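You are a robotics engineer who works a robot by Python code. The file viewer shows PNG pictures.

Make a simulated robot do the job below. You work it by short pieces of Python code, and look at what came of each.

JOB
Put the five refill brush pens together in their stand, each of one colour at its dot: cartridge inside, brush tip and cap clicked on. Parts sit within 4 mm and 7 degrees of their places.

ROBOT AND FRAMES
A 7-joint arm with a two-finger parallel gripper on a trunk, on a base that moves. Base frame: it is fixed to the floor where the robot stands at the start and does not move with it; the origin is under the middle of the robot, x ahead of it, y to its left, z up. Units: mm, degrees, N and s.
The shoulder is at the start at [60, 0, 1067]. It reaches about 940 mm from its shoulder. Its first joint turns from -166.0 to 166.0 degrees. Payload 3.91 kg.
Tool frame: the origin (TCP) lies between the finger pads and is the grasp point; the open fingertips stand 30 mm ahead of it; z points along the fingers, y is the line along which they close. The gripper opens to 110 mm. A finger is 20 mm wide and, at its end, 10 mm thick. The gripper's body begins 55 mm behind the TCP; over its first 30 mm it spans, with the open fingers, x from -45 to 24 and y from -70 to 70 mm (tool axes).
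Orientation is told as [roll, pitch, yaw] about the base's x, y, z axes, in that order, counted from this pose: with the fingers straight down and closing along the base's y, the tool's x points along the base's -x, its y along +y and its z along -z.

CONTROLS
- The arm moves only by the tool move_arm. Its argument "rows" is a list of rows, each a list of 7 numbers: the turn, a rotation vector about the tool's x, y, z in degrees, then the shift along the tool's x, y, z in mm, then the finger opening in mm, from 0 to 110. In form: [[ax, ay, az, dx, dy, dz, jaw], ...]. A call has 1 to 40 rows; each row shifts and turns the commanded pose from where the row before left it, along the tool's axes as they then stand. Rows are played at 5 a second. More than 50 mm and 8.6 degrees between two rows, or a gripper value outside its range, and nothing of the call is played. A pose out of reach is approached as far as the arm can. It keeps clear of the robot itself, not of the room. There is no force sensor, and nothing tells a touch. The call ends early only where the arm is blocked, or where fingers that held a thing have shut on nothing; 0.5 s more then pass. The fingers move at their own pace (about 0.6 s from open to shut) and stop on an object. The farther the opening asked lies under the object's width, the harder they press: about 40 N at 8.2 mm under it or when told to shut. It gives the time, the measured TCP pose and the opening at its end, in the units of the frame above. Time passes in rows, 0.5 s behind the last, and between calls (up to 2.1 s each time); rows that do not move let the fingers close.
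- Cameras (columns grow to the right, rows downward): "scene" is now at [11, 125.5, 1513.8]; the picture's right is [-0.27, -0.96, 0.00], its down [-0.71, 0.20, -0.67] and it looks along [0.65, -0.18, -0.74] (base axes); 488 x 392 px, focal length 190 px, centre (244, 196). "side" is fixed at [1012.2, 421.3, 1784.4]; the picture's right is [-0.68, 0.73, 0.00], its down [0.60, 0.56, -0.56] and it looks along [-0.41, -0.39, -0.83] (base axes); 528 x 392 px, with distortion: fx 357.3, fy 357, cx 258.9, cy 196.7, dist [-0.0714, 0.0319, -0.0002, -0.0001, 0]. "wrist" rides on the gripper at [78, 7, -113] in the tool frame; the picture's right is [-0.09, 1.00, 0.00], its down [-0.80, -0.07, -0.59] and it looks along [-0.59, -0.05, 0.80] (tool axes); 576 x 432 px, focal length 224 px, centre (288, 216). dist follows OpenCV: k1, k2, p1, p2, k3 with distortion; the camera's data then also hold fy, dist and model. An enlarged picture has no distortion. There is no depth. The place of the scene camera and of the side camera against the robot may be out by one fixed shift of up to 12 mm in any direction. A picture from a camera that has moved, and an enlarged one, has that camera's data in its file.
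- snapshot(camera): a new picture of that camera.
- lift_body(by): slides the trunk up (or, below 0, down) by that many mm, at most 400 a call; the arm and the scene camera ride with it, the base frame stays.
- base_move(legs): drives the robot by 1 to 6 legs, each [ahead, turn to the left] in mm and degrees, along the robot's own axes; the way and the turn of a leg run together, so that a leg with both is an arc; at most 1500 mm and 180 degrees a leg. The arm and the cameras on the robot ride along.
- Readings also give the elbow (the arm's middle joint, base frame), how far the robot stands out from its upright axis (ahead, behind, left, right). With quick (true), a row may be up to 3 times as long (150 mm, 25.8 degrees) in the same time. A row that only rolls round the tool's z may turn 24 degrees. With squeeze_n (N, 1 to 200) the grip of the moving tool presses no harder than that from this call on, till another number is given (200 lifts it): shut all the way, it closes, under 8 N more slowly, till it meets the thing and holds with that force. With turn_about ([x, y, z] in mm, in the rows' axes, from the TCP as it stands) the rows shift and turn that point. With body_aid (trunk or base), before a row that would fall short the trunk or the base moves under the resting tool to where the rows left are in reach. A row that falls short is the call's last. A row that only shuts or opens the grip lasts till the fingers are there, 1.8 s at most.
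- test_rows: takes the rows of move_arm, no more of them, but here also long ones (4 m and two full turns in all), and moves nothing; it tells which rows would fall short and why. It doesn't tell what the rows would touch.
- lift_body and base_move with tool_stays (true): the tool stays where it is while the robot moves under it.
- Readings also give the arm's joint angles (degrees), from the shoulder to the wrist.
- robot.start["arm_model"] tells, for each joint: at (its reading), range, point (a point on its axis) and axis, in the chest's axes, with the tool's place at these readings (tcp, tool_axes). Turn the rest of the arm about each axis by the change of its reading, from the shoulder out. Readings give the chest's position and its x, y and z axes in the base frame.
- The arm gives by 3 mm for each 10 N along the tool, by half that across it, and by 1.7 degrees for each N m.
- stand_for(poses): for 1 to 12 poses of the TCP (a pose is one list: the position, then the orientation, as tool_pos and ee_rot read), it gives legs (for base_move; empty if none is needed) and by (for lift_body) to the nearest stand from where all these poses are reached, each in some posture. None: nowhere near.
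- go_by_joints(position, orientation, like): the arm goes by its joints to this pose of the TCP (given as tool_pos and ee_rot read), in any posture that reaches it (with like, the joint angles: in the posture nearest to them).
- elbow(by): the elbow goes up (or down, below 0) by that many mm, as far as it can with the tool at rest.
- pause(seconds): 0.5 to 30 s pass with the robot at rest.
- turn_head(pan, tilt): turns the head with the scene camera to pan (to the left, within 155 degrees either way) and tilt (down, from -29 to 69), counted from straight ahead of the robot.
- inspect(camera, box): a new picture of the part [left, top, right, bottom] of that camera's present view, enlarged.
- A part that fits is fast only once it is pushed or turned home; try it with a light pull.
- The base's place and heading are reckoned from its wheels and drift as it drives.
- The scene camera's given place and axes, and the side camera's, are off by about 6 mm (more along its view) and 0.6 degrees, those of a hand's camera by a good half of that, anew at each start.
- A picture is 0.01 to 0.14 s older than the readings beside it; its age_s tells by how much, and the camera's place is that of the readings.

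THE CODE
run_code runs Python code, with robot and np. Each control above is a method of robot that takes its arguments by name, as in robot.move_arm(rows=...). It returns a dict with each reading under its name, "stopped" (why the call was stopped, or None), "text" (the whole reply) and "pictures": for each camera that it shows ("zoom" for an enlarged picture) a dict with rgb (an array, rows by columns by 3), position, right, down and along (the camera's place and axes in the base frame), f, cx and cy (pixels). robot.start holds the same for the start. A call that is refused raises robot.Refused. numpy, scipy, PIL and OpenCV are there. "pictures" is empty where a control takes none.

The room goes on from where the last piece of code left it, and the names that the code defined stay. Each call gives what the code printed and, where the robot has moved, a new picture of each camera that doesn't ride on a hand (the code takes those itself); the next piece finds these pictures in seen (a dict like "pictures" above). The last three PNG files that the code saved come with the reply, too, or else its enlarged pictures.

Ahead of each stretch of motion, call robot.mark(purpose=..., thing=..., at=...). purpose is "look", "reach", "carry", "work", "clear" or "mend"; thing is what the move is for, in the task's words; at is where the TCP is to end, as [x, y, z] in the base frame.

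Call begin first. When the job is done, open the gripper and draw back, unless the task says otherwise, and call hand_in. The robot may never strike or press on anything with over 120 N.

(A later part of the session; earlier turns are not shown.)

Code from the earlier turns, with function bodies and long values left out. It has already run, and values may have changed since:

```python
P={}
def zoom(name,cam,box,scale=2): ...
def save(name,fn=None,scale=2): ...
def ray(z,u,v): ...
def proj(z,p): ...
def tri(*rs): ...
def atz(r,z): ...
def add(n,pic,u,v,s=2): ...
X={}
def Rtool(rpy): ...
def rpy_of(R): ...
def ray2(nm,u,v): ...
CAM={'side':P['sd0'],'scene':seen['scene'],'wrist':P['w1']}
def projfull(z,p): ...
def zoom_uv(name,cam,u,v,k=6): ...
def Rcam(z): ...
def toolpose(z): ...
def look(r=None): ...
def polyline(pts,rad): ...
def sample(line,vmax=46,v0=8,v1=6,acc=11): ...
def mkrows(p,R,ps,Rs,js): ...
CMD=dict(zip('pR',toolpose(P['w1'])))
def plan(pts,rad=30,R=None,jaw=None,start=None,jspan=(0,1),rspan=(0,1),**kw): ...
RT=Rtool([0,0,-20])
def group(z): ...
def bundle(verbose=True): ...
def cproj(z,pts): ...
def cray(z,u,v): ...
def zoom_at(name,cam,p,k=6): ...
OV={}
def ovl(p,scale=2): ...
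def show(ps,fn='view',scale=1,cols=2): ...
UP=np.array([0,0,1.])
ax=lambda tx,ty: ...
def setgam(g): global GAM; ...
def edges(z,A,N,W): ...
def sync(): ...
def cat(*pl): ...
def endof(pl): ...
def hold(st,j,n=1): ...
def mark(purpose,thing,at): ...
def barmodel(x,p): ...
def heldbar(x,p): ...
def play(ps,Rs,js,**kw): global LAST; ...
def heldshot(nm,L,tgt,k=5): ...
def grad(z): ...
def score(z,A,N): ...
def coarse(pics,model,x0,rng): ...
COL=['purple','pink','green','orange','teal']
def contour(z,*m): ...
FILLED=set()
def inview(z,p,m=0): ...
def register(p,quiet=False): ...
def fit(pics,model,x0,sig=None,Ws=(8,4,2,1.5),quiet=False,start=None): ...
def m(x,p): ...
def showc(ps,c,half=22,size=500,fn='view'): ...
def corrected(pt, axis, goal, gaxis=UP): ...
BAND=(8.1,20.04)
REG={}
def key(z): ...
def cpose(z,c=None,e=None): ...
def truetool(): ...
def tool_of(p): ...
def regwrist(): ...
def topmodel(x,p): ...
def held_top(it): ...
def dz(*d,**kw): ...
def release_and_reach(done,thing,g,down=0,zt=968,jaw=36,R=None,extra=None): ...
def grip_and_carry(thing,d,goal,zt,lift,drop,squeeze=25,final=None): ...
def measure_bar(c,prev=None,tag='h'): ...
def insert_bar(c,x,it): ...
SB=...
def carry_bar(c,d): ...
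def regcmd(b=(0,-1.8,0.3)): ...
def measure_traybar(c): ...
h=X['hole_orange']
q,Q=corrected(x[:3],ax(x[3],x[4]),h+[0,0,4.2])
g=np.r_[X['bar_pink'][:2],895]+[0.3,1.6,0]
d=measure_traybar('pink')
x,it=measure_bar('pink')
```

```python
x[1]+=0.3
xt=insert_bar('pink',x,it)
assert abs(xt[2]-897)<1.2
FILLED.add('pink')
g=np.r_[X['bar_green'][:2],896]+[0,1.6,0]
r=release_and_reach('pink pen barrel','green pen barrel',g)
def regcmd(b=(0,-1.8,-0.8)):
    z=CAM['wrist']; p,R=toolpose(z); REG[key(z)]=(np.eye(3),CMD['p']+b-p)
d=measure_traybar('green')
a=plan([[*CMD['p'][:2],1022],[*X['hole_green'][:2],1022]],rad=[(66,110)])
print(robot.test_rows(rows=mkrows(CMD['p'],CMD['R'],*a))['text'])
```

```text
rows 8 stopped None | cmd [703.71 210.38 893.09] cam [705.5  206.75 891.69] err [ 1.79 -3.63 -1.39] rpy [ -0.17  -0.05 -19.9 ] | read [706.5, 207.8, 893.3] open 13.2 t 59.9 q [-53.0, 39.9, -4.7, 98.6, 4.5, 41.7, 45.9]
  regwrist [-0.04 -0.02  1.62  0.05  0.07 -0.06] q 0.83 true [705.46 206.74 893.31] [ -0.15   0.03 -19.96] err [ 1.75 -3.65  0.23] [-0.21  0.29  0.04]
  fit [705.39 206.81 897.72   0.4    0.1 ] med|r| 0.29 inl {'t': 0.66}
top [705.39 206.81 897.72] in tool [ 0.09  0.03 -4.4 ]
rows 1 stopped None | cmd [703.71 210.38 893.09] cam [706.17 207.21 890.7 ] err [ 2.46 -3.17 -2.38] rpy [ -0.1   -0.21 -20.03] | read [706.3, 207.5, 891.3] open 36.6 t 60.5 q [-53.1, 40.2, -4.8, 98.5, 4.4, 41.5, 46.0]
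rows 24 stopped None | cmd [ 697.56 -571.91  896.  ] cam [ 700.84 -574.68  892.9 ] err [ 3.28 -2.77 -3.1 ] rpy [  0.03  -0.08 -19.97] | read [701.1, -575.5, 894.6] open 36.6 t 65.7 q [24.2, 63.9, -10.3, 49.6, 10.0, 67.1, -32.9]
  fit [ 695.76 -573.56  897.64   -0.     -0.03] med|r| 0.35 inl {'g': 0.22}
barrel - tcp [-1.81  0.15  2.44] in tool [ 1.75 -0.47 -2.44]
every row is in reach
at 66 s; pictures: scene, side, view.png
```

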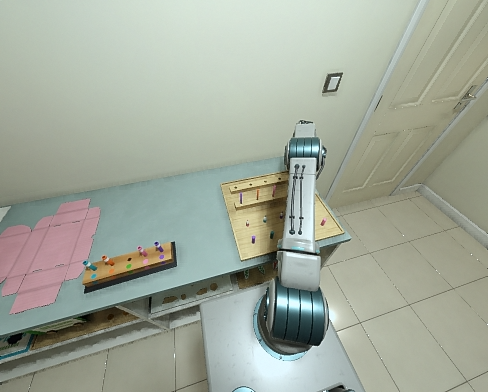

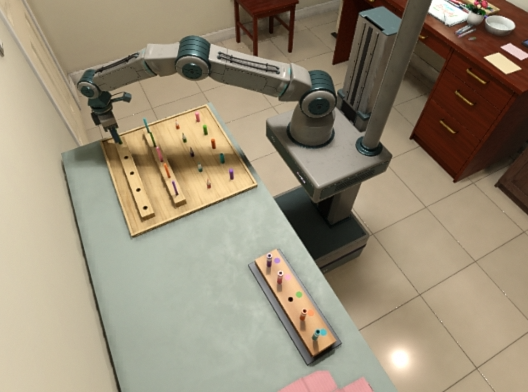

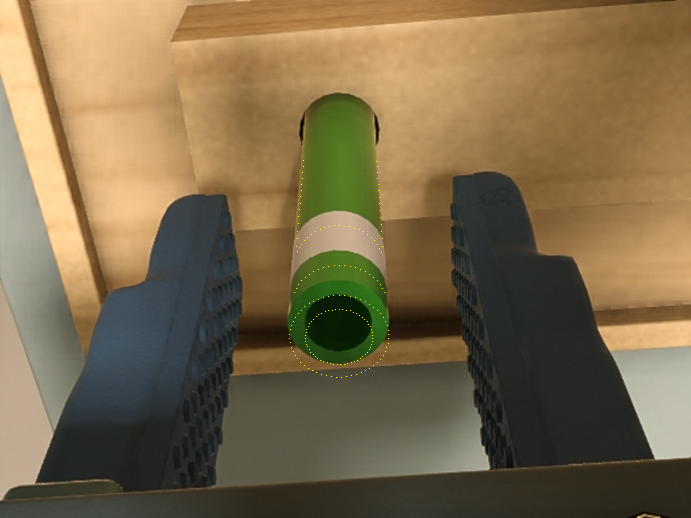

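```python
def measure_traybar(c):
    OV.clear(); b=X['bar_'+c]; REG.pop(key(CAM['wrist']),None)
    zoom_at('g','wrist',b-[0,0,25],3.5)
    def m(x,p): return x[:3],ax(x[3],x[4]),[('c',0,4.74,0,354),('c',0,6.99,0,354),('c',-BAND[0],7.02,-70,70),('c',-BAND[1],7.02,-70,70),('s',-58,-25,7.0)]
    x0=[*b,0,0]; xs=coarse(['g'],m,x0,[(0,4.2,.3),(1,3.6,.3)])
    x=fit(['g'],m,x0,sig=[3,3,2,.3,.3],Ws=(4,2,1.5),start=xs); tp,R=truetool()
    print('barrel - tcp',x[:3]-tp,'in tool',tool_of(x[:3]),'true err',b-(x[:3]-tp)-CMD['p']); show(['g'],scale=1.2); return x[:3]-tp
d=measure_traybar('green')
assert fit.q>0.6 and np.linalg.norm(d[:2])<5
SB['green']=np.array([2.0,-3.3,-1.6])
carry_bar('green',d)
x,it=measure_bar('green',(np.array([0,0,89-d[2]]),np.array([0,0,-d[2]])))
```

```text
fit [ 696.49 -573.47  895.91    0.02    0.1 ] med|r| 0.11 inl {'g': 0.93}
barrel - tcp [-4.35  1.21  3.01] in tool [ 4.5  -0.35 -3.02] true err [ 4.35 -2.81 -1.4 ]
rows 2 stopped None | cmd [ 693.21 -570.7   896.  ] cam [ 694.13 -573.    893.43] err [ 0.91 -2.29 -2.57] rpy [  0.01  -0.1  -19.86] | read [696.9, -573.9, 894.4] open 13.3 t 67.0 q [24.3, 62.8, -10.3, 51.7, 10.0, 66.0, -33.3]
rows 26 stopped None | cmd [719.88 265.6  933.1 ] cam [723.13 261.67 930.09] err [ 3.25 -3.92 -3.01] rpy [  0.08   0.07 -20.09] | read [722.9, 260.3, 931.6] open 13.3 t 72.6 q [-53.3, 41.4, 0.2, 87.5, 0.1, 51.2, 53.2]
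  regwrist [-1.1  -0.87  0.89 -0.06  0.09  0.14] q 1.00 true [722.03 260.8  930.98] [ -0.01   0.14 -19.95] err [ 2.15 -4.79 -2.12] [-0.01  0.14  0.05]
  reg hc [-0.03 -0.13] q 0.94
  reg hd [ 0.05 -0.08] q 0.38
  fit [722.47 260.47 844.6    0.28   0.01] med|r| 0.23 inl {'hw': 0.53, 'hc': 0.55, 'hd': 0.65, 'ht': 0.43}
offset [ 0.59 -1.82  7.1 ] tilt [0.28 0.01] in tool [-0.74 -0.14 86.38] [-0.92 -0.01 -2.62]
at 73 s; pictures: scene, side, view.png
```

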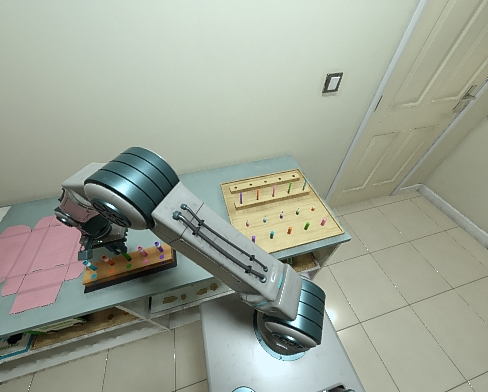

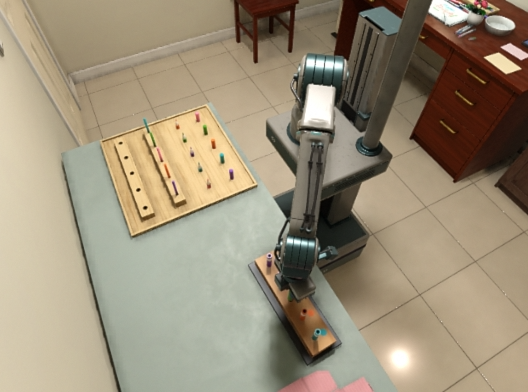

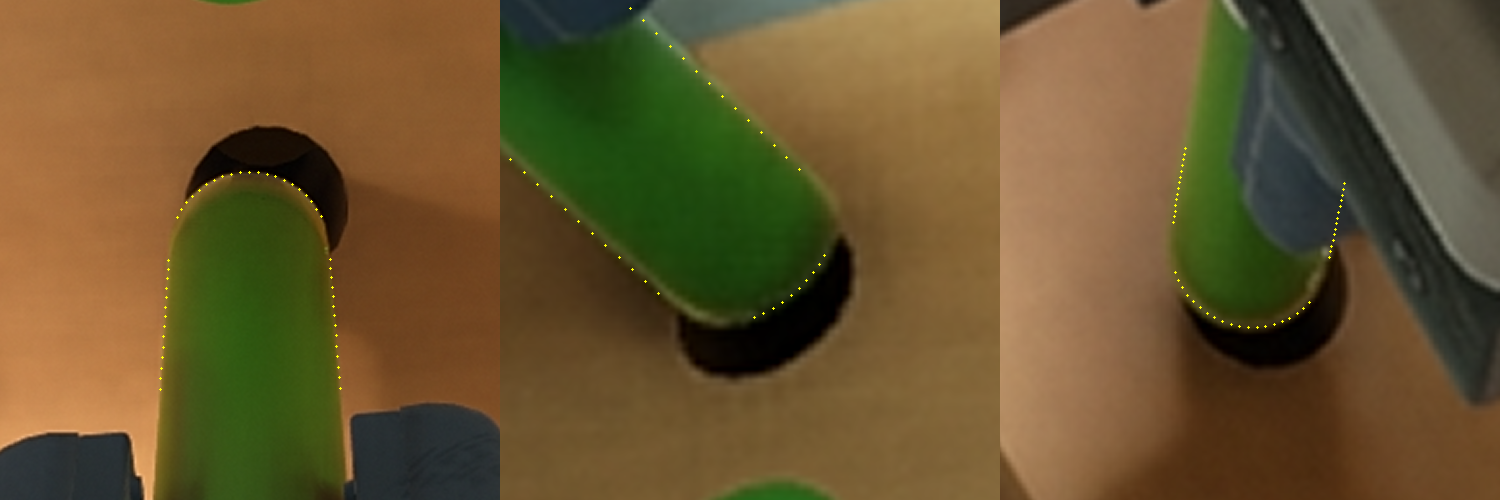

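```python
x[1]+=0.4
xt=insert_bar('green',x,it)
assert abs(xt[2]-897.2)<1.2
FILLED.add('green')
BI=np.array([2.3,-3.6,-1.7])
g=np.r_[X['car_purple'][:2],920.5]-BI
r=release_and_reach('green pen barrel','purple cartridge',g,zt=975,jaw=32)
def measure_traycar(c):
    OV.clear(); b=X['car_'+c]; REG.pop(key(CAM['wrist']),None)
    zoom_at('g','wrist',b-[0,0,25],4.5)
    def m(x,p): return x[:3],ax(x[3],x[4]),[('c',0,x[6],0,354),('c',-x[7],x[5],110,250),('s',-60,-30,x[5]),('s',-30,-4,x[5]),('c',-x[8],x[9],-100,100)]
    x0=[*b,0,0,*CARP]; xs=coarse(['g'],m,x0,[(0,4.2,.3),(1,3.6,.3)])
    x=fit(['g'],m,x0,sig=[3,3,1.5,.3,.3,*CARS],Ws=(5,3,2,1.5),start=xs); tp,R=truetool()
    print('cart - tcp',x[:3]-tp,'in tool',tool_of(x[:3]),'true err',b-(x[:3]-tp)-CMD['p']); show(['g'],scale=1.6); return x[:3]-tp
CARP=[4.15,3.0,1.2,69,5.2]; CARS=[.3,.5,.5,1,.5]
d=measure_traycar('purple')
```

```text
rows 8 stopped None | cmd [718.88 267.01 894.9 ] cam [721.66 264.08 893.62] err [ 2.79 -2.93 -1.27] rpy [ -0.3   -0.28 -20.04] | read [722.7, 264.5, 894.2] open 13.3 t 74.5 q [-53.9, 44.7, -0.2, 88.1, -0.3, 47.3, 53.9]
  regwrist [ 0.23 -0.7   2.34  0.05  0.03  0.02] q 1.00 true [721.89 263.39 895.96] [ -0.26  -0.24 -20.01] err [ 3.02 -3.62  1.06] [-0.36  0.02 -0.01]
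  fit [722.7  263.15 898.79   0.02   0.12] med|r| 0.13 inl {'t': 0.53}
top [722.7  263.15 898.79] in tool [-0.85  0.03 -2.82]
Traceback (most recent call last):
  File "code39", line 3, in <module>
    assert abs(xt[2]-897.2)<1.2
           ^^^^^^^^^^^^^^^^^^^^
AssertionError
at 75 s; pictures: scene, side, view.png
```

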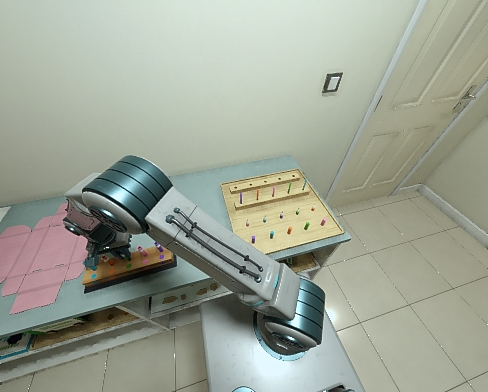

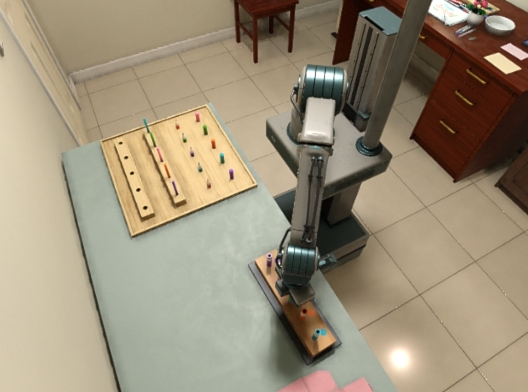

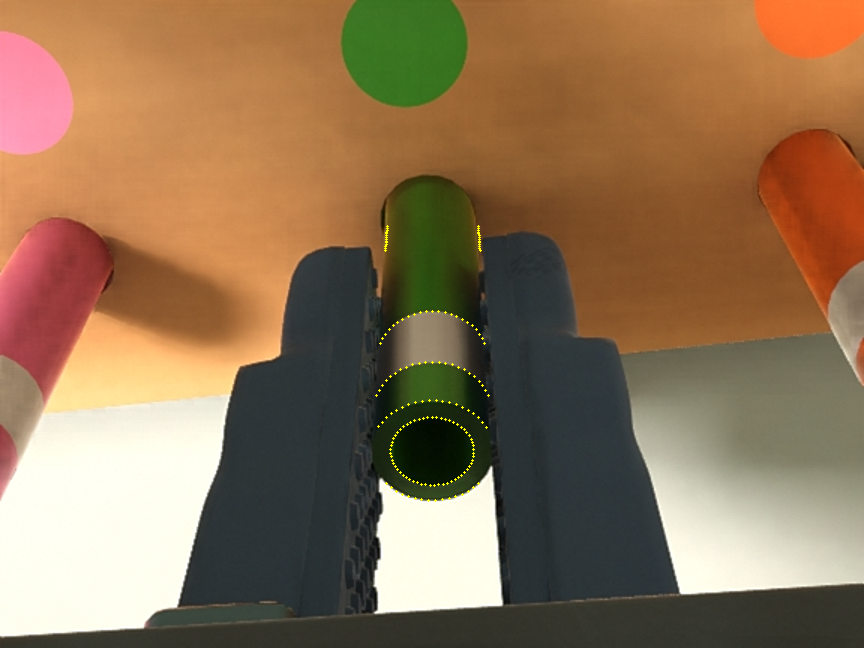

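```python
mark('work','green pen barrel',CMD['p']-[0,0,2])
it=(np.array([-.75,0,86.2]),np.array([-.85,0,-2.8]))
q=CMD['p']+[-.9,-.9,-.5]
play([q,q-[0,0,1.5]],[CMD['R']]*2,[0,0]); xt=held_top(it)
def standtop(c,pics,quiet=False):
    h=X['hole_'+c]
    def m(x,p): return x[:3],np.r_[(x[:2]-h[:2])/75,1],[('c',0,4.74,0,354),('c',0,6.97,100,260),('c',-BAND[0],7.02,-70,70),('c',-BAND[1],7.02,-70,70),('s',-50,-25,6.97)]
    x0=[*h[:2],897.2]; xs=coarse(pics,m,x0,[(0,2.1,.3),(1,2.1,.3)])
    return fit(pics,m,x0,sig=[2,2,2],Ws=(3,2,1.5),start=xs,quiet=quiet)
for c in ('purple','pink','orange','teal'):
    t0=X['hole_'+c]+[0,0,40]; zoom_at('a','wrist',t0,3); zoom_at('b','side',t0,6)
    print(c,end=''); standtop(c,['a','b'])
```

```text
rows 2 stopped None | cmd [717.98 266.11 892.9 ] cam [722.44 262.98 894.31] err [ 4.47 -3.13  1.41] rpy [  0.23  -0.61 -20.  ] | read [722.8, 264.0, 893.1] open 13.3 t 75.0 q [-53.8, 44.5, -0.1, 88.7, -0.3, 46.4, 53.8]
  regwrist [-1.04  0.06  0.09 -0.04  0.08  0.06] q 1.00 true [721.41 263.05 894.4 ] [  0.16  -0.55 -19.94] err [ 3.43 -3.06  1.5 ] [ 0.06 -0.29  0.06]
  fit [722.15 262.81 897.29  -0.32   0.1 ] med|r| 0.14 inl {'t': 0.52}
top [722.15 262.81 897.29] in tool [-0.8   0.04 -2.88]
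purple  fit [685.95 151.89 897.46] med|r| 0.21 inl {'a': 0.97, 'b': 0.95}
pink  fit [703.7  206.98 897.37] med|r| 0.32 inl {'a': 0.84, 'b': 0.23}
orange  fit [739.31 317.42 897.33] med|r| 0.12 inl {'a': 0.89, 'b': 0.96}
teal  fit [757.04 373.   897.45] med|r| 0.14 inl {'a': 0.92, 'b': 0.97}
at 75 s; pictures: scene, side, view.png
```

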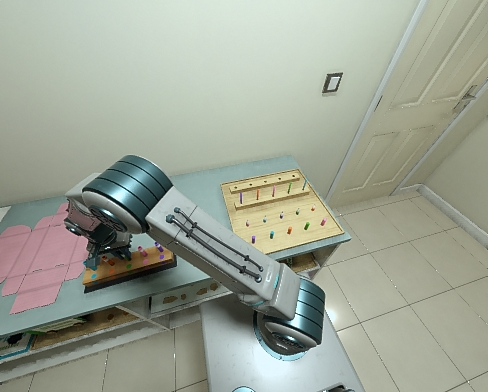

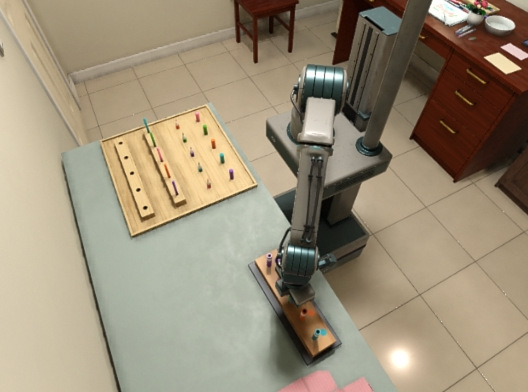

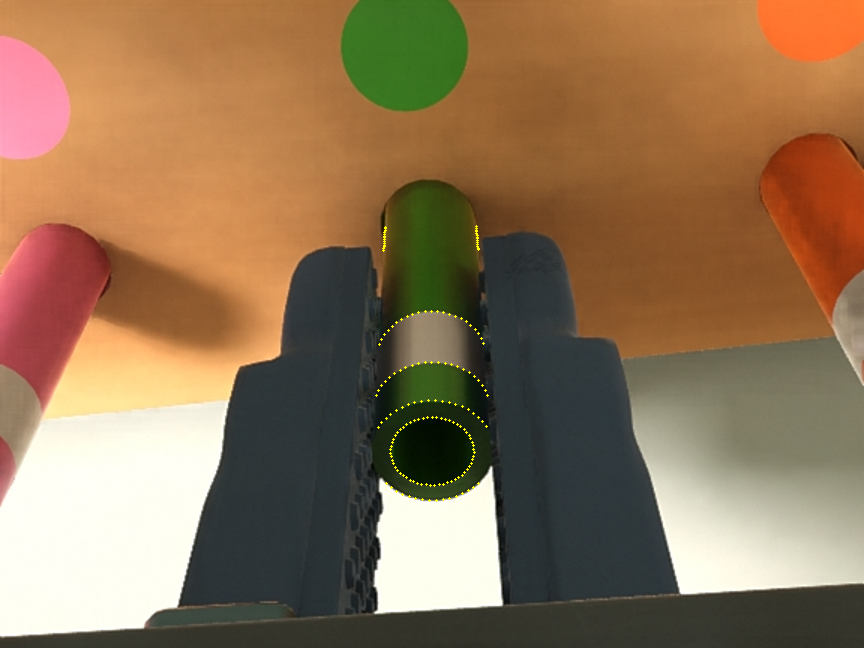

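```python
FILLED.add('green')
BI=np.array([2.8,-3.3,-1.3])
g=np.r_[X['car_purple'][:2],920.5]-BI
r=release_and_reach('green pen barrel','purple cartridge',g,zt=975,jaw=32)
def measure_traycar(c):
    OV.clear(); b=X['car_'+c]; REG.pop(key(CAM['wrist']),None)
    zoom_at('g','wrist',b-[0,0,25],4.5)
    def m(x,p): return x[:3],ax(x[3],x[4]),[('c',0,x[6],0,354),('c',-x[7],x[5],110,250),('s',-60,-30,x[5]),('s',-30,-4,x[5]),('c',-x[8],x[9],-100,100)]
    x0=[*b,0,0,*CARP]; xs=coarse(['g'],m,x0,[(0,4.2,.3),(1,3.6,.3)])
    x=fit(['g'],m,x0,sig=[3,3,1.5,.3,.3,*CARS],Ws=(5,3,2,1.5),start=xs); tp,R=truetool()
    print('cart - tcp',x[:3]-tp,'in tool',tool_of(x[:3]),'true err',b-(x[:3]-tp)-CMD['p']); show(['g'],scale=1.6); return x[:3]-tp
CARP=[4.15,3.0,1.2,69,5.2]; CARS=[.3,.5,.5,1,.5]
d=measure_traycar('purple')
```

```text
rows 1 stopped None | cmd [717.98 266.11 892.9 ] cam [721.91 262.58 891.83] err [ 3.93 -3.53 -1.07] rpy [  0.18  -0.48 -19.93] | read [722.7, 262.7, 891.4] open 32.1 t 75.6 q [-53.7, 44.6, -0.1, 88.9, -0.3, 46.1, 53.7]
rows 17 stopped None | cmd [ 701.71 -231.69  921.8 ] cam [ 704.83 -233.52  920.82] err [ 3.12 -1.83 -0.98] rpy [  0.05   0.05 -19.93] | read [704.9, -235.2, 922.2] open 32.1 t 79.5 q [-2.7, 33.0, -4.8, 105.8, 4.0, 41.5, -4.5]
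  fit [ 703.81 -234.54  902.71    0.05    0.1     3.96    3.02    1.43   69.07    5.  ] med|r| 0.15 inl {'g': 0.81}
cart - tcp [ -1.02  -1.03 -18.11] in tool [ 0.59 -1.33 18.11] true err [ 3.82 -2.27 -0.75]
at 79 s; pictures: scene, side, view.png
```

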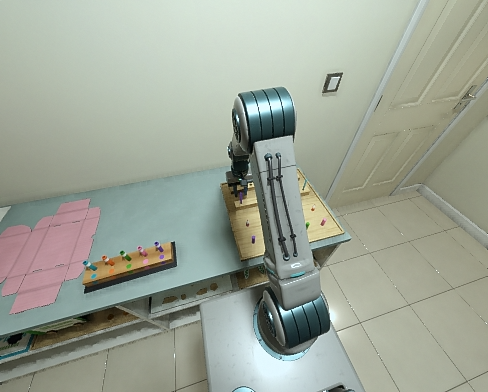

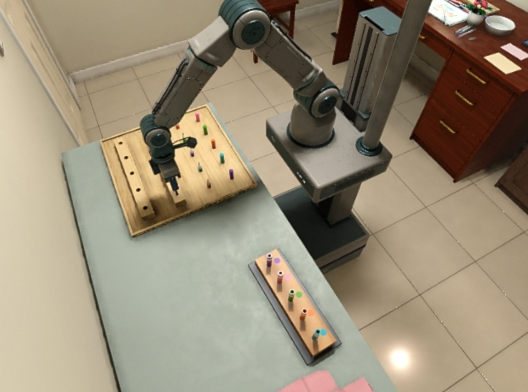

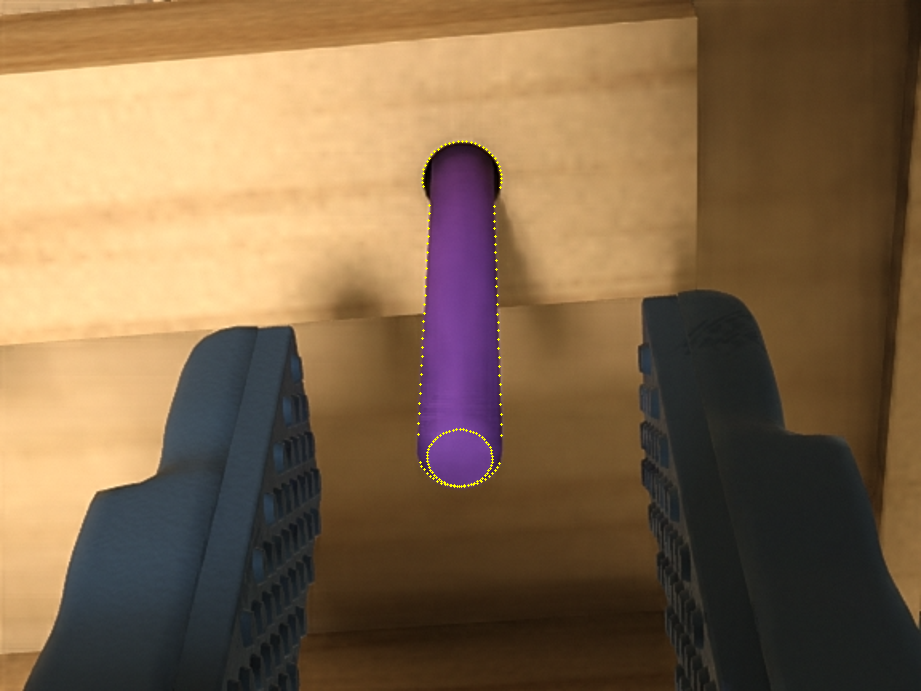

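```python
CARP=[3.98,3.0,1.4,69.1,5.0]; CARS=[.03,.03,.05,.1,.03]
TOP={}
for c in COL:
    t0=X['hole_'+c]+[0,0,40]; CAM['scene']=seen['scene']; zoom_at('a','scene',t0,6); zoom_at('b','side',t0,6); register('a',1); register('b',1)
    print(c,end=''); TOP[c]=standtop(c,['a','b'])
BI=np.array([3.1,-3.3,-1.4])
def carry_car(c,d,L=97.6):
    t=TOP[c]; zb=-d[2]+L
    grip_and_carry(c+' cartridge',d,np.r_[t[:2],897.4+5+zb]-BI,1056,45,10,squeeze=20,final=[*t[:2],930])
carry_car('purple',d)
regwrist(); pp=heldshot('h',114,TOP['purple'],6)
for p in pp[1:]: register(p)
OV.clear(); showc(pp,TOP['purple']+[0,0,5],half=25)
```

```text
purple  fit [686.14 151.98 897.61] med|r| 0.11 inl {'a': 0.99, 'b': 0.95}
pink  fit [703.93 207.14 897.62] med|r| 0.12 inl {'a': 0.99, 'b': 0.94}
green  fit [722.3  262.6  897.55] med|r| 0.13 inl {'a': 0.99, 'b': 0.96}
orange  fit [739.45 317.3  897.57] med|r| 0.10 inl {'a': 0.99, 'b': 0.96}
teal  fit [757.25 372.84 897.56] med|r| 0.13 inl {'a': 0.96, 'b': 0.92}
rows 2 stopped None | cmd [ 700.69 -232.71  921.8 ] cam [ 704.57 -235.62  921.32] err [ 3.88 -2.9  -0.48] rpy [  0.16   0.12 -19.97] | read [705.1, -235.5, 922.4] open 6.6 t 81.0 q [-2.5, 33.0, -4.8, 105.7, 4.0, 41.5, -4.7]
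rows 15 stopped None | cmd [ 683.04  155.28 1019.51] cam [ 686.44  151.72 1015.84] err [ 3.4  -3.56 -3.67] rpy [ -0.03  -0.03 -19.91] | read [687.7, 152.5, 1017.6] open 6.6 t 84.4 q [-42.0, 23.7, 3.8, 102.8, -1.8, 53.6, 46.4]
  regwrist [-0.6   0.44  1.17  0.13  0.05 -0.07] q 1.00 true [ 685.84  152.16 1017.01] [  0.07   0.06 -19.97] err [ 2.8  -3.12 -2.5 ] [0.07 0.06 0.03]
  reg hc [ 0.11 -0.04] q 1.00
  reg hd [-0.21 -0.04] q 1.00
at 84 s; pictures: scene, side, view.png
```

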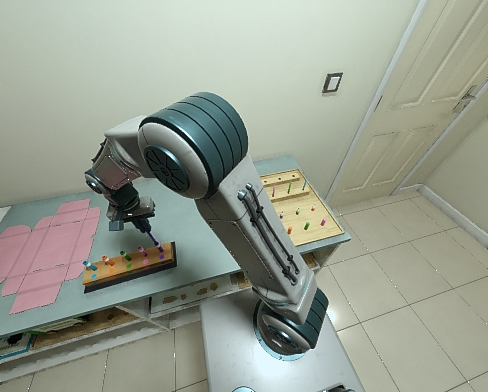

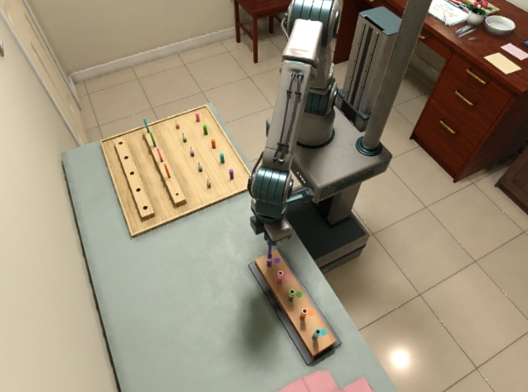

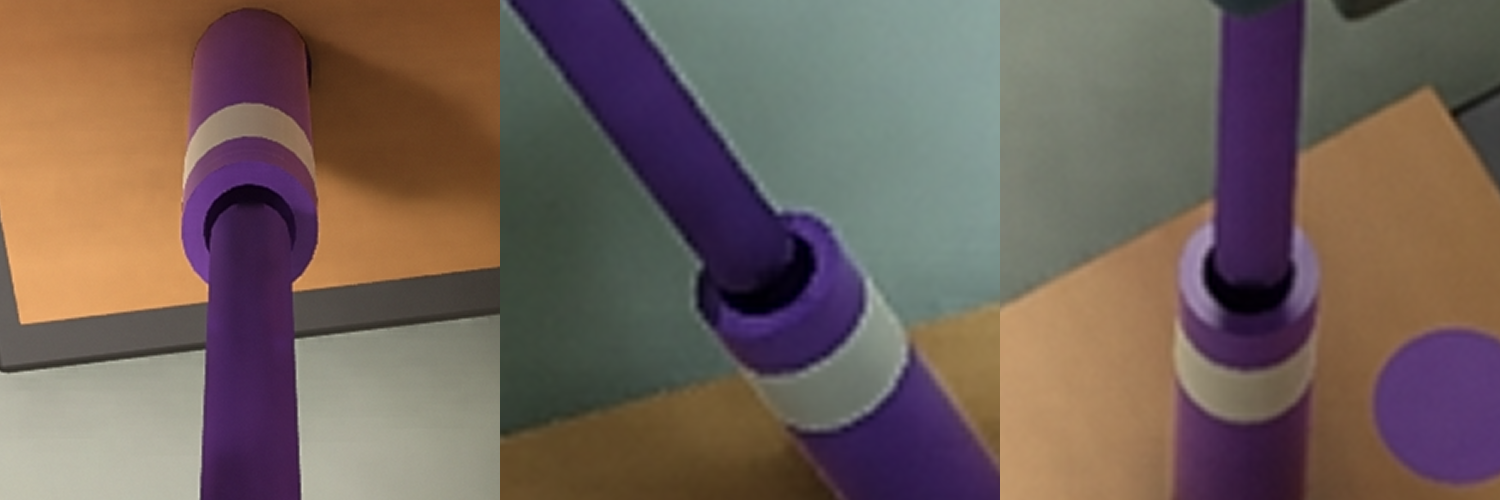

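```python
def baraxis(c): return np.r_[(TOP[c][:2]-X['hole_'+c][:2])/75,1]
def reg_to_barrel(c,p,els=None,rng=.9):
    els=els or [('c',0,4.74,-90,90),('c',0,6.97,-120,120),('c',-BAND[0],7.02,-70,70),('c',-BAND[1],7.02,-70,70),('s',-45,-2,6.97)]
    z=P[p]; t=z.get('_t',np.zeros(3))
    m=lambda x,p:(TOP[c]+np.r_[x,0],baraxis(c),els)
    xs=coarse([p],m,[0,0],[(0,rng,.15),(1,rng,.15)]); x=fit([p],m,[0,0],sig=[1,1],Ws=(2.5,1.5),start=xs,quiet=True)
    print('  to barrel',p,x,'q %.2f'%fit.q)
    if fit.q>0.35: z['_t']=t-np.r_[x,0]
    return fit.q>0.35
def measure_car(c,it,L=None):
    OV.clear(); regwrist(); pp=heldshot('h',it[0][2],TOP[c],6)
    use=[p for p in pp if reg_to_barrel(c,p)]
    tp,R=truetool(); T=P['hw'].get('_t',0); zoom_at('ht','wrist',tp-[0,0,45],6); P['ht']['_t']=T
    def m(x,p):
        L=x[5]
        els={'w':[('s',4,30,3.98),('s',30,60,3.98),('c',1.4,3.98,-65,65)],'c':[('s',10,35,3.92),('s',35,70,3.92),('c',0.8,3.6,-40,40)],'d':[('s',10,45,3.95),('c',1.4,3.95,-60,60)],'t':[('c',L,3.0,0,354),('c',L-1.4,3.98,130,230),('s',40,70,3.98)]}[p[-1]]
        return x[:3],ax(x[3],x[4]),els
    b0,t0=it; b=tp+R@b0+T; d=R@(t0-b0); x0=np.array([*b,*np.degrees(d[:2]/d[2]),L or np.linalg.norm(d)]); al=use+['ht']
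    xs=coarse(use,m,x0,[(0,3,.3),(1,1.8,.3),(2,2,1)])
    xs[3:5]=np.degrees(((tp+R@t0+T)-xs[:3])[:2]/97)
    if L is None: xs[5]=(tp+R@t0)[2]-xs[2]
    x=fit(al,m,x0,sig=[2,2,2,1,1,.05 if L else 3],Ws=(6,3,2,1.5),start=xs)
    it=(tool_of(x[:3]-T),tool_of(x[:3]-T+ax(x[3],x[4])*x[5]))
    print('offset',x[:3]-TOP[c],'tilt',x[3:5],'barrel tilt',np.degrees(baraxis(c)[:2]),'in tool',*it)
    showc(pp,x[:3],half=20); return x,it
x,it=measure_car('purple',(np.array([0,0,117.]),np.array([0,0,18.1])))
```

```text
regwrist [-0.6   0.44  1.17  0.13  0.05 -0.07] q 1.00 true [ 685.84  152.16 1017.01] [  0.07   0.06 -19.97] err [ 2.8  -3.12 -2.5 ] [0.07 0.06 0.03]
  to barrel hw [-0.21  0.08] q 0.91
  to barrel hc [ 0.13 -0.08] q 0.85
  to barrel hd [-0.14  0.  ] q 0.92
  fit [685.83 152.16 900.47  -0.03  -0.    97.46] med|r| 0.08 inl {'hw': 0.84, 'hc': 0.86, 'hd': 0.69, 'ht': 0.39}
offset [-0.31  0.18  2.87] tilt [-0.03 -0.  ] barrel tilt [-0.16 -0.09] in tool [  0.12  -0.15 116.54] [ 0.27 -0.05 19.08]
at 84 s; pictures: view.png
```

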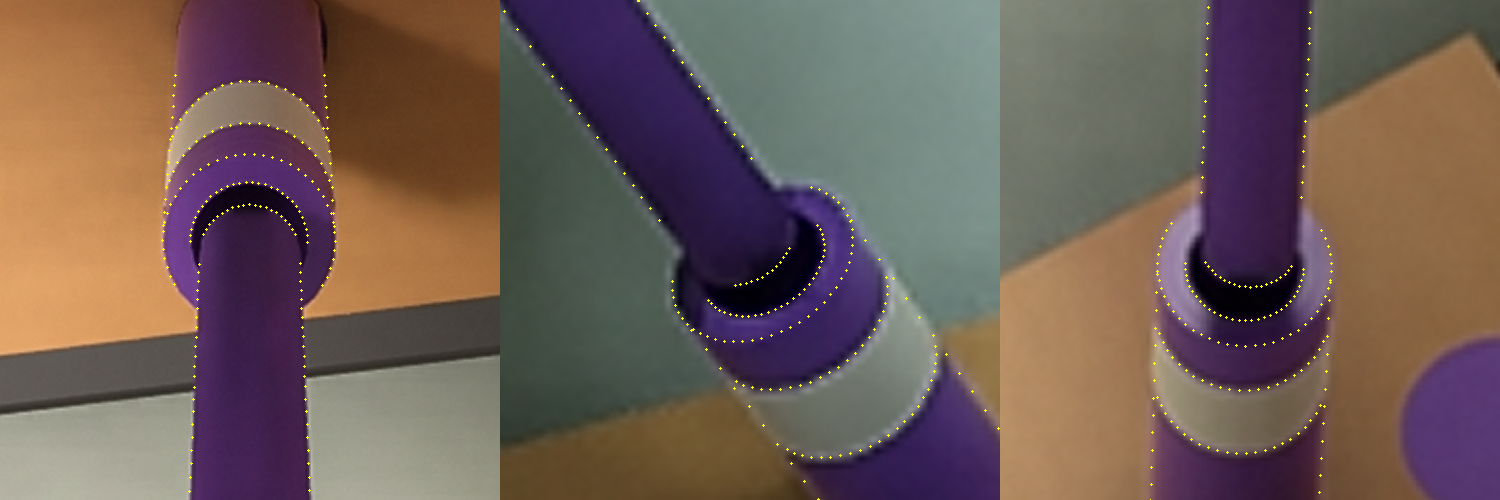

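```python
def insert_car(c,x,it,tipgap=1.3):
    t=TOP[c]; z0=min(2.0,x[2]-t[2])
    q,Q=corrected(x[:3],ax(x[3],x[4]),t+[0,0,z0],baraxis(c)*[.5,.5,1])
    D=z0+it[0][2]-30-tipgap; D=min(D,z0+DEPTH+1.0)
    a=([q],[Q],[0]); b=plan([q-baraxis(c)*[.5,.5,1]*D],start=(q,Q,0),vmax=16,v0=1.5,v1=2,acc=3)
    play(*cat(a,b)); regwrist(); tp,R=truetool(); OV.clear()
    zoom_at('t','wrist',tp-[0,0,35],6)
    m=lambda x,p:(x[:3],UP,[('c',0,3.0,0,354),('c',-1.4,3.98,130,230)])
    x0=tp+R@it[1]; xs=coarse(['t'],m,x0,[(2,5,.4),(1,.6,.3)]); x=fit(['t'],m,x0,sig=[.2,.2,5],Ws=(3,2,1.5),start=xs)
    print('cart top',x,'above barrel',x[2]-t[2],'in tool',tool_of(x)); show(['t'],scale=1.4); return x
DEPTH=92
xt=insert_car('purple',x,it)
```

```text
rows 11 stopped None | cmd [683.38 155.08 931.41] cam [687.84 152.02 929.81] err [ 4.45 -3.06 -1.59] rpy [  0.06   0.06 -19.92] | read [688.0, 151.2, 930.9] open 6.6 t 86.9 q [-42.2, 31.3, 3.4, 107.0, -2.5, 41.8, 46.8]
  regwrist [-1.4  -1.15  1.36  0.1   0.05 -0.08] q 0.99 true [686.44 150.86 931.18] [  0.13   0.14 -20.  ] err [ 3.06 -4.22 -0.23] [0.08 0.17 0.  ]
  fit [686.14 150.97 912.1 ] med|r| 0.27 inl {'t': 0.21}
cart top [686.14 150.97 912.1 ] above barrel 14.488024997373941 in tool [ 0.27 -0.04 19.08]
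at 87 s; pictures: scene, side, view.png
```

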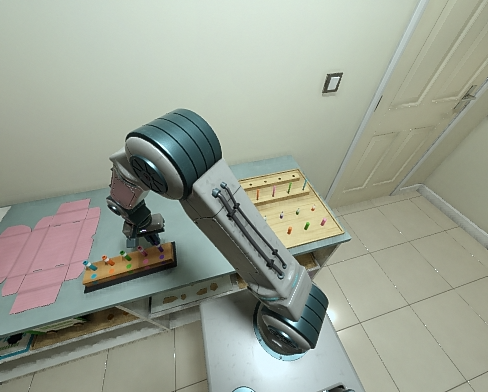

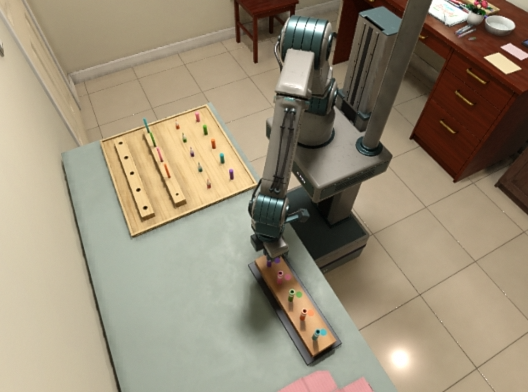

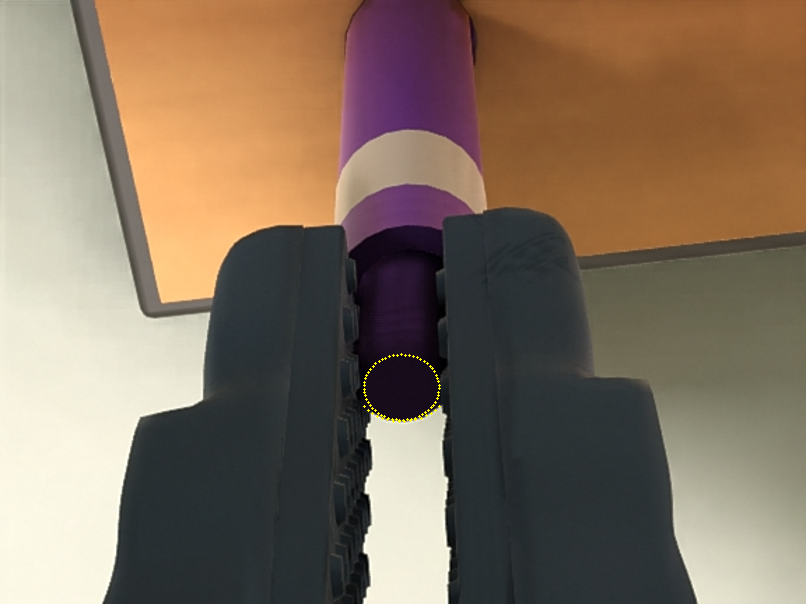

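```python
def release(done,jaw,down=0):
    p=CMD['p']-[0,0,down]; st=(p,CMD['R'],CMD['j'])
    mark('clear',done,p)
    return play(*cat(*(([hold(st,CMD['j'],2)] if down else [])+[hold(st,jaw)])))
def reach(thing,g,zt,jaw=None,up=(30,110),dn=(110,30)):
    p=CMD['p']; mark('reach',thing,g)
    return play(*plan([[*p[:2],zt],[*g[:2],zt],g],rad=[up,dn],R=RT,jaw=jaw,v0=10,v1=4,acc=9))
def cart_height(c):
    regwrist(); OV.clear(); t=TOP[c]
    zoom_at('t','wrist',t,6); reg_to_barrel(c,'t',rng=1.5)
    m=lambda x,p:(x[:3],UP,[('c',0,3.0,0,354),('c',-1.4,3.98,100,260),('s',-8,-2,3.98)])
    x0=t+[0,0,12]; xs=coarse(['t'],m,x0,[(2,7,.3),(1,.9,.3)]); x=fit(['t'],m,x0,sig=[.4,.4,5],Ws=(3,2,1.5),start=xs)
    print('cart top above barrel',x-t); show(['t'],scale=1.4,fn='view2'); return x[2]-t[2]
release('purple cartridge',32)
cart_height('purple')
```

```text
rows 1 stopped None | cmd [683.38 155.08 931.41] cam [687.94 152.09 929.73] err [ 4.56 -2.99 -1.68] rpy [  0.05   0.05 -19.93] | read [688.1, 151.2, 930.8] open 31.7 t 87.5 q [-42.2, 31.4, 3.4, 107.0, -2.5, 41.8, 46.8]
  regwrist [-1.14 -1.27  0.76  0.06  0.04 -0.08] q 0.99 true [686.8  150.82 930.49] [  0.09   0.11 -20.  ] err [ 3.42 -4.26 -0.92] [ 0.03  0.14 -0.  ]
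  to barrel t [ 0.08 -0.07] q 0.73
  fit [685.65 151.33 911.72] med|r| 0.22 inl {'t': 0.71}
cart top above barrel [-0.49 -0.65 14.12]
at 88 s; pictures: scene, side, view2.png
```

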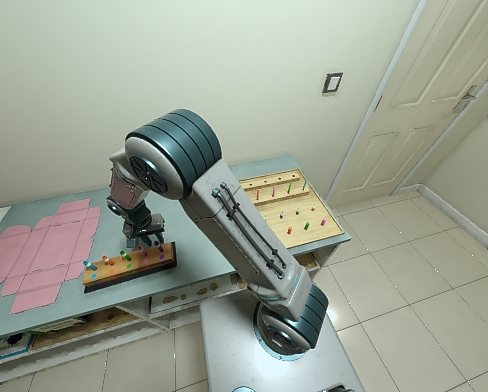

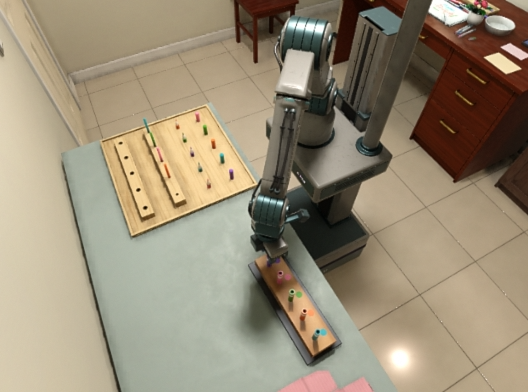

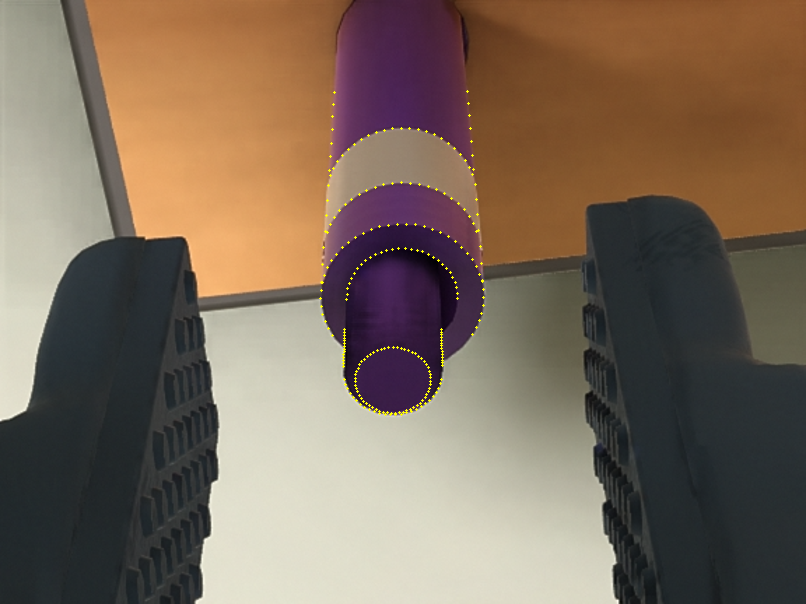

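```python
DEPTH=83.5
BT=np.array([3.6,-2.8,-0.7]); BI=np.array([3.0,-3.5,-2.2])
def fetch_car(c):
    global d,x,it
    reach(c+' cartridge',np.r_[X['car_'+c][:2],921]-BT,978)
    d=measure_traycar(c)
    assert fit.q>0.55 and np.linalg.norm(d[:2])<4
    carry_car(c,d)
    x,it=measure_car(c,(np.array([0,0,97.5-d[2]]),np.array([0,0,-d[2]])),97.5)
fetch_car('orange')
```

```text
rows 16 stopped None | cmd [ 673.37 -307.38  921.7 ] cam [ 673.89 -308.98  916.06] err [ 0.53 -1.6  -5.64] rpy [  0.01   0.17 -19.91] | read [674.4, -310.2, 917.0] open 31.7 t 91.1 q [7.6, 34.1, -3.6, 104.6, 3.1, 41.5, -13.0]
  fit [ 675.52 -309.24  902.62    0.05    0.13    3.97    3.      1.4    69.1     5.  ] med|r| 0.23 inl {'g': 0.65}
cart - tcp [  1.62  -0.26 -13.45] in tool [-1.65  0.31 13.44] true err [ 1.98 -2.54 -5.34]
rows 2 stopped None | cmd [ 674.99 -307.64  921.7 ] cam [ 676.92 -310.31  918.19] err [ 1.93 -2.67 -3.51] rpy [  0.01   0.23 -20.05] | read [678.3, -310.8, 919.4] open 6.5 t 92.6 q [7.5, 34.2, -3.6, 104.2, 3.0, 42.0, -12.9]
rows 21 stopped None | cmd [ 736.45  320.8  1015.65] cam [ 738.8   318.06 1014.41] err [ 2.35 -2.73 -1.23] rpy [ -0.     0.14 -20.  ] | read [740.3, 318.9, 1014.8] open 6.5 t 97.2 q [-51.7, 42.8, 9.4, 70.4, -6.7, 67.4, 61.1]
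  regwrist [-1.15  0.35  0.07  0.04  0.1  -0.01] q 1.00 true [ 737.65  318.41 1014.48] [ -0.     0.25 -20.01] err [ 1.2  -2.39 -1.16] [-0.    0.25 -0.01]
  to barrel hw [-0.2   0.06] q 0.78
  to barrel hc [-0.12 -0.12] q 0.86
  to barrel hd [-0.1   0.14] q 0.84
  fit [737.41 318.19 901.52   0.28   0.07  97.49] med|r| 0.23 inl {'hw': 0.82, 'hc': 0.7, 'hd': 0.77, 'ht': 0.35}
offset [-2.04  0.89  3.95] tilt [0.28 0.07] barrel tilt [-0.13 -0.07] in tool [ -0.13  -0.3  112.97] [-0.11 -0.02 15.47]
at 97 s; pictures: scene, side, view.png
```

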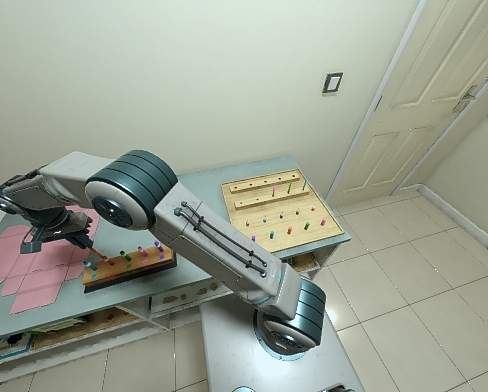

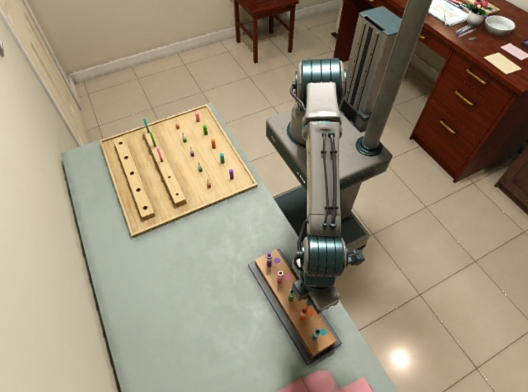

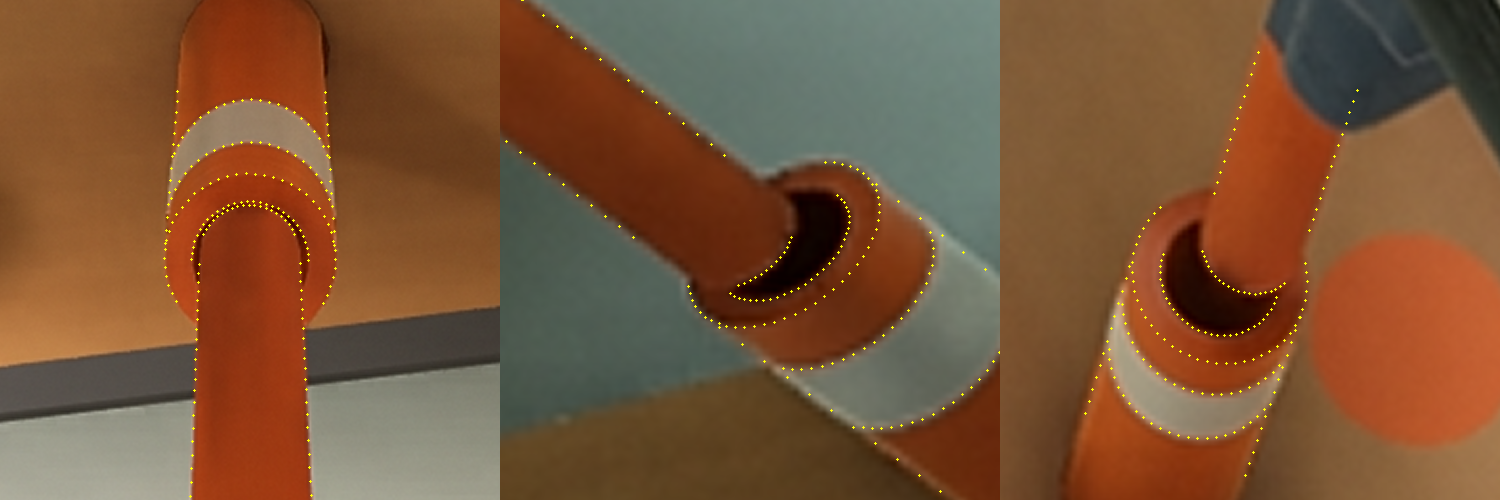

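```python
MEAN=np.array([2.5,-3.0,-2.0])
def expect(x,k=0.4):
    e=truetool()[0]-CMD['p']; y=np.array(x,float); y[:2]+=k*(MEAN-e)[:2]; return y
xt=insert_car('orange',expect(x),it)
assert xt[2]-TOP['orange'][2]<20
release('orange cartridge',32)
cart_height('orange')
```

```text
rows 11 stopped None | cmd [737.39 319.98 930.03] cam [741.31 317.87 929.48] err [ 3.92 -2.12 -0.55] rpy [  0.38  -0.46 -19.92] | read [741.4, 317.7, 930.9] open 6.5 t 99.7 q [-52.0, 47.9, 8.3, 75.5, -7.6, 56.6, 61.6]
  regwrist [-1.65 -1.19  0.24  0.01  0.07 -0.09] q 0.98 true [739.66 316.68 929.73] [  0.36  -0.39 -20.  ] err [ 2.27 -3.31 -0.3 ] [ 0.14 -0.11 -0.  ]
  fit [739.87 316.69 914.23] med|r| 0.28 inl {'t': 0.43}
cart top [739.87 316.69 914.23] above barrel 16.661159891747047 in tool [-0.09 -0.01 15.5 ]
rows 1 stopped None | cmd [737.39 319.98 930.03] cam [740.64 316.67 925.93] err [ 3.25 -3.31 -4.1 ] rpy [  0.23  -0.41 -20.04] | read [741.1, 317.3, 928.7] open 31.7 t 100.3 q [-52.0, 48.0, 8.3, 75.5, -7.6, 56.5, 61.6]
  regwrist [-0.55  0.14  2.07  0.06  0.05  0.02] q 0.98 true [740.1  316.81 928.  ] [  0.27  -0.35 -20.03] err [ 2.71 -3.17 -2.03] [ 0.05 -0.06 -0.03]
  to barrel t [0.1  0.15] q 0.75
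  fit [738.89 316.96 910.96] med|r| 0.36 inl {'t': 0.62}
cart top above barrel [-0.56 -0.34 13.4 ]
at 100 s; pictures: scene, side, view.png, view2.png
```

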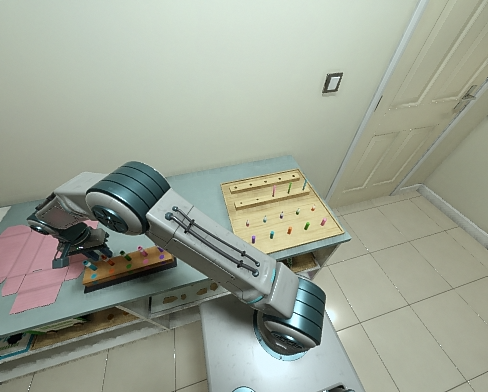

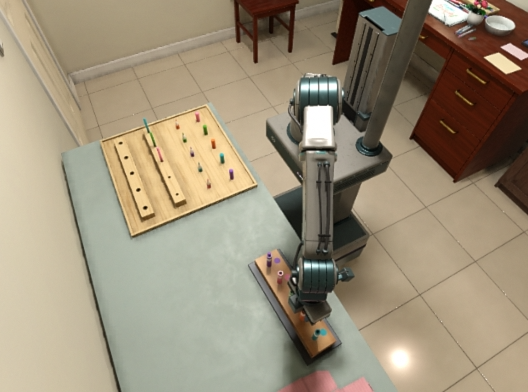

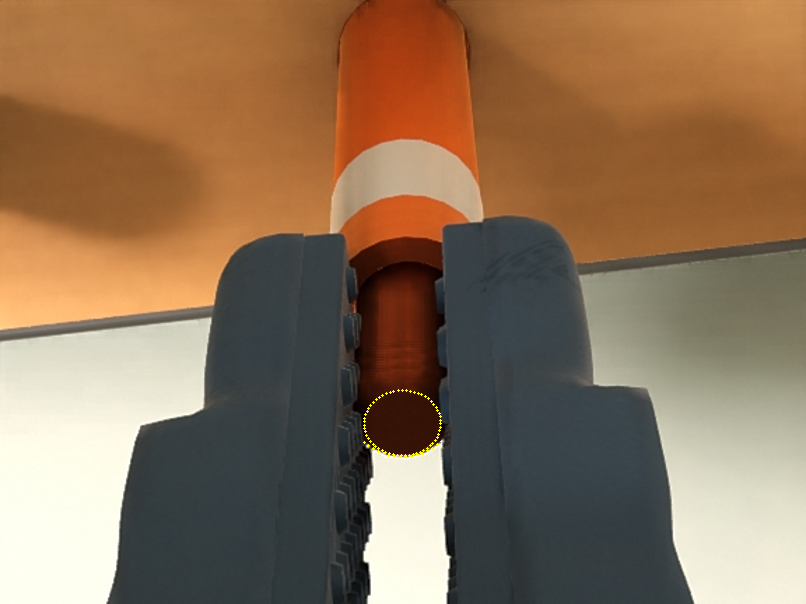

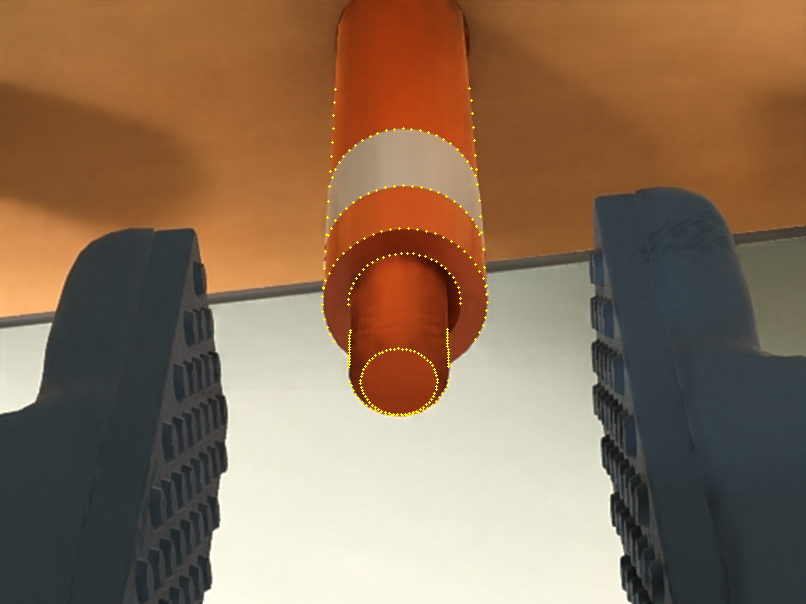

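```python
BT=np.array([2.7,-2.7,-2.6]); BI=np.array([2.4,-3.2,-2.6])
fetch_car('pink')
```

```text
rows 21 stopped None | cmd [ 646.66 -382.48  923.6 ] cam [ 649.24 -383.86  920.56] err [ 2.58 -1.38 -3.04] rpy [  0.17   0.16 -19.89] | read [650.2, -384.8, 920.1] open 31.7 t 104.9 q [18.7, 36.2, -0.1, 99.7, 0.3, 44.3, -19.2]
  fit [ 647.69 -384.88  903.57    0.1     0.06    3.98    3.01    1.4    69.1     5.01] med|r| 0.16 inl {'g': 0.79}
cart - tcp [ -1.55  -1.02 -16.99] in tool [ 1.06 -1.54 16.99] true err [ 4.25 -1.68 -3.7 ]
rows 2 stopped None | cmd [ 645.11 -383.5   923.6 ] cam [ 648.23 -385.46  920.67] err [ 3.12 -1.96 -2.93] rpy [  0.18   0.23 -19.86] | read [649.4, -385.3, 922.6] open 6.7 t 106.4 q [19.0, 36.0, -0.1, 99.9, 0.3, 44.3, -19.4]
rows 20 stopped None | cmd [ 701.53  210.34 1019.59] cam [ 701.94  208.58 1019.31] err [ 0.41 -1.75 -0.28] rpy [  0.11   0.13 -19.91] | read [704.2, 207.9, 1020.2] open 6.7 t 110.9 q [-38.2, 29.6, 15.7, 93.8, -8.9, 57.8, 56.6]
  regwrist [ 0.84 -0.29  0.19 -0.   -0.07 -0.04] q 1.00 true [ 702.78  208.3  1019.49] [  0.13   0.06 -19.95] err [ 1.25 -2.04 -0.09] [0.13 0.06 0.05]
  to barrel hw [-0.25  0.11] q 0.83
  to barrel hc [ 0.18 -0.09] q 0.88
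  to barrel hd [-0.08 -0.01] q 0.89
  fit [704.64 207.76 903.35  -0.02  -0.1   97.5 ] med|r| 0.14 inl {'hw': 0.91, 'hc': 0.87, 'hd': 0.77, 'ht': 0.45}
offset [0.71 0.62 5.73] tilt [-0.02 -0.1 ] barrel tilt [-0.15 -0.05] in tool [ -1.79  -0.12 116.15] [-1.71 -0.07 18.65]
at 111 s; pictures: scene, side, view.png
```

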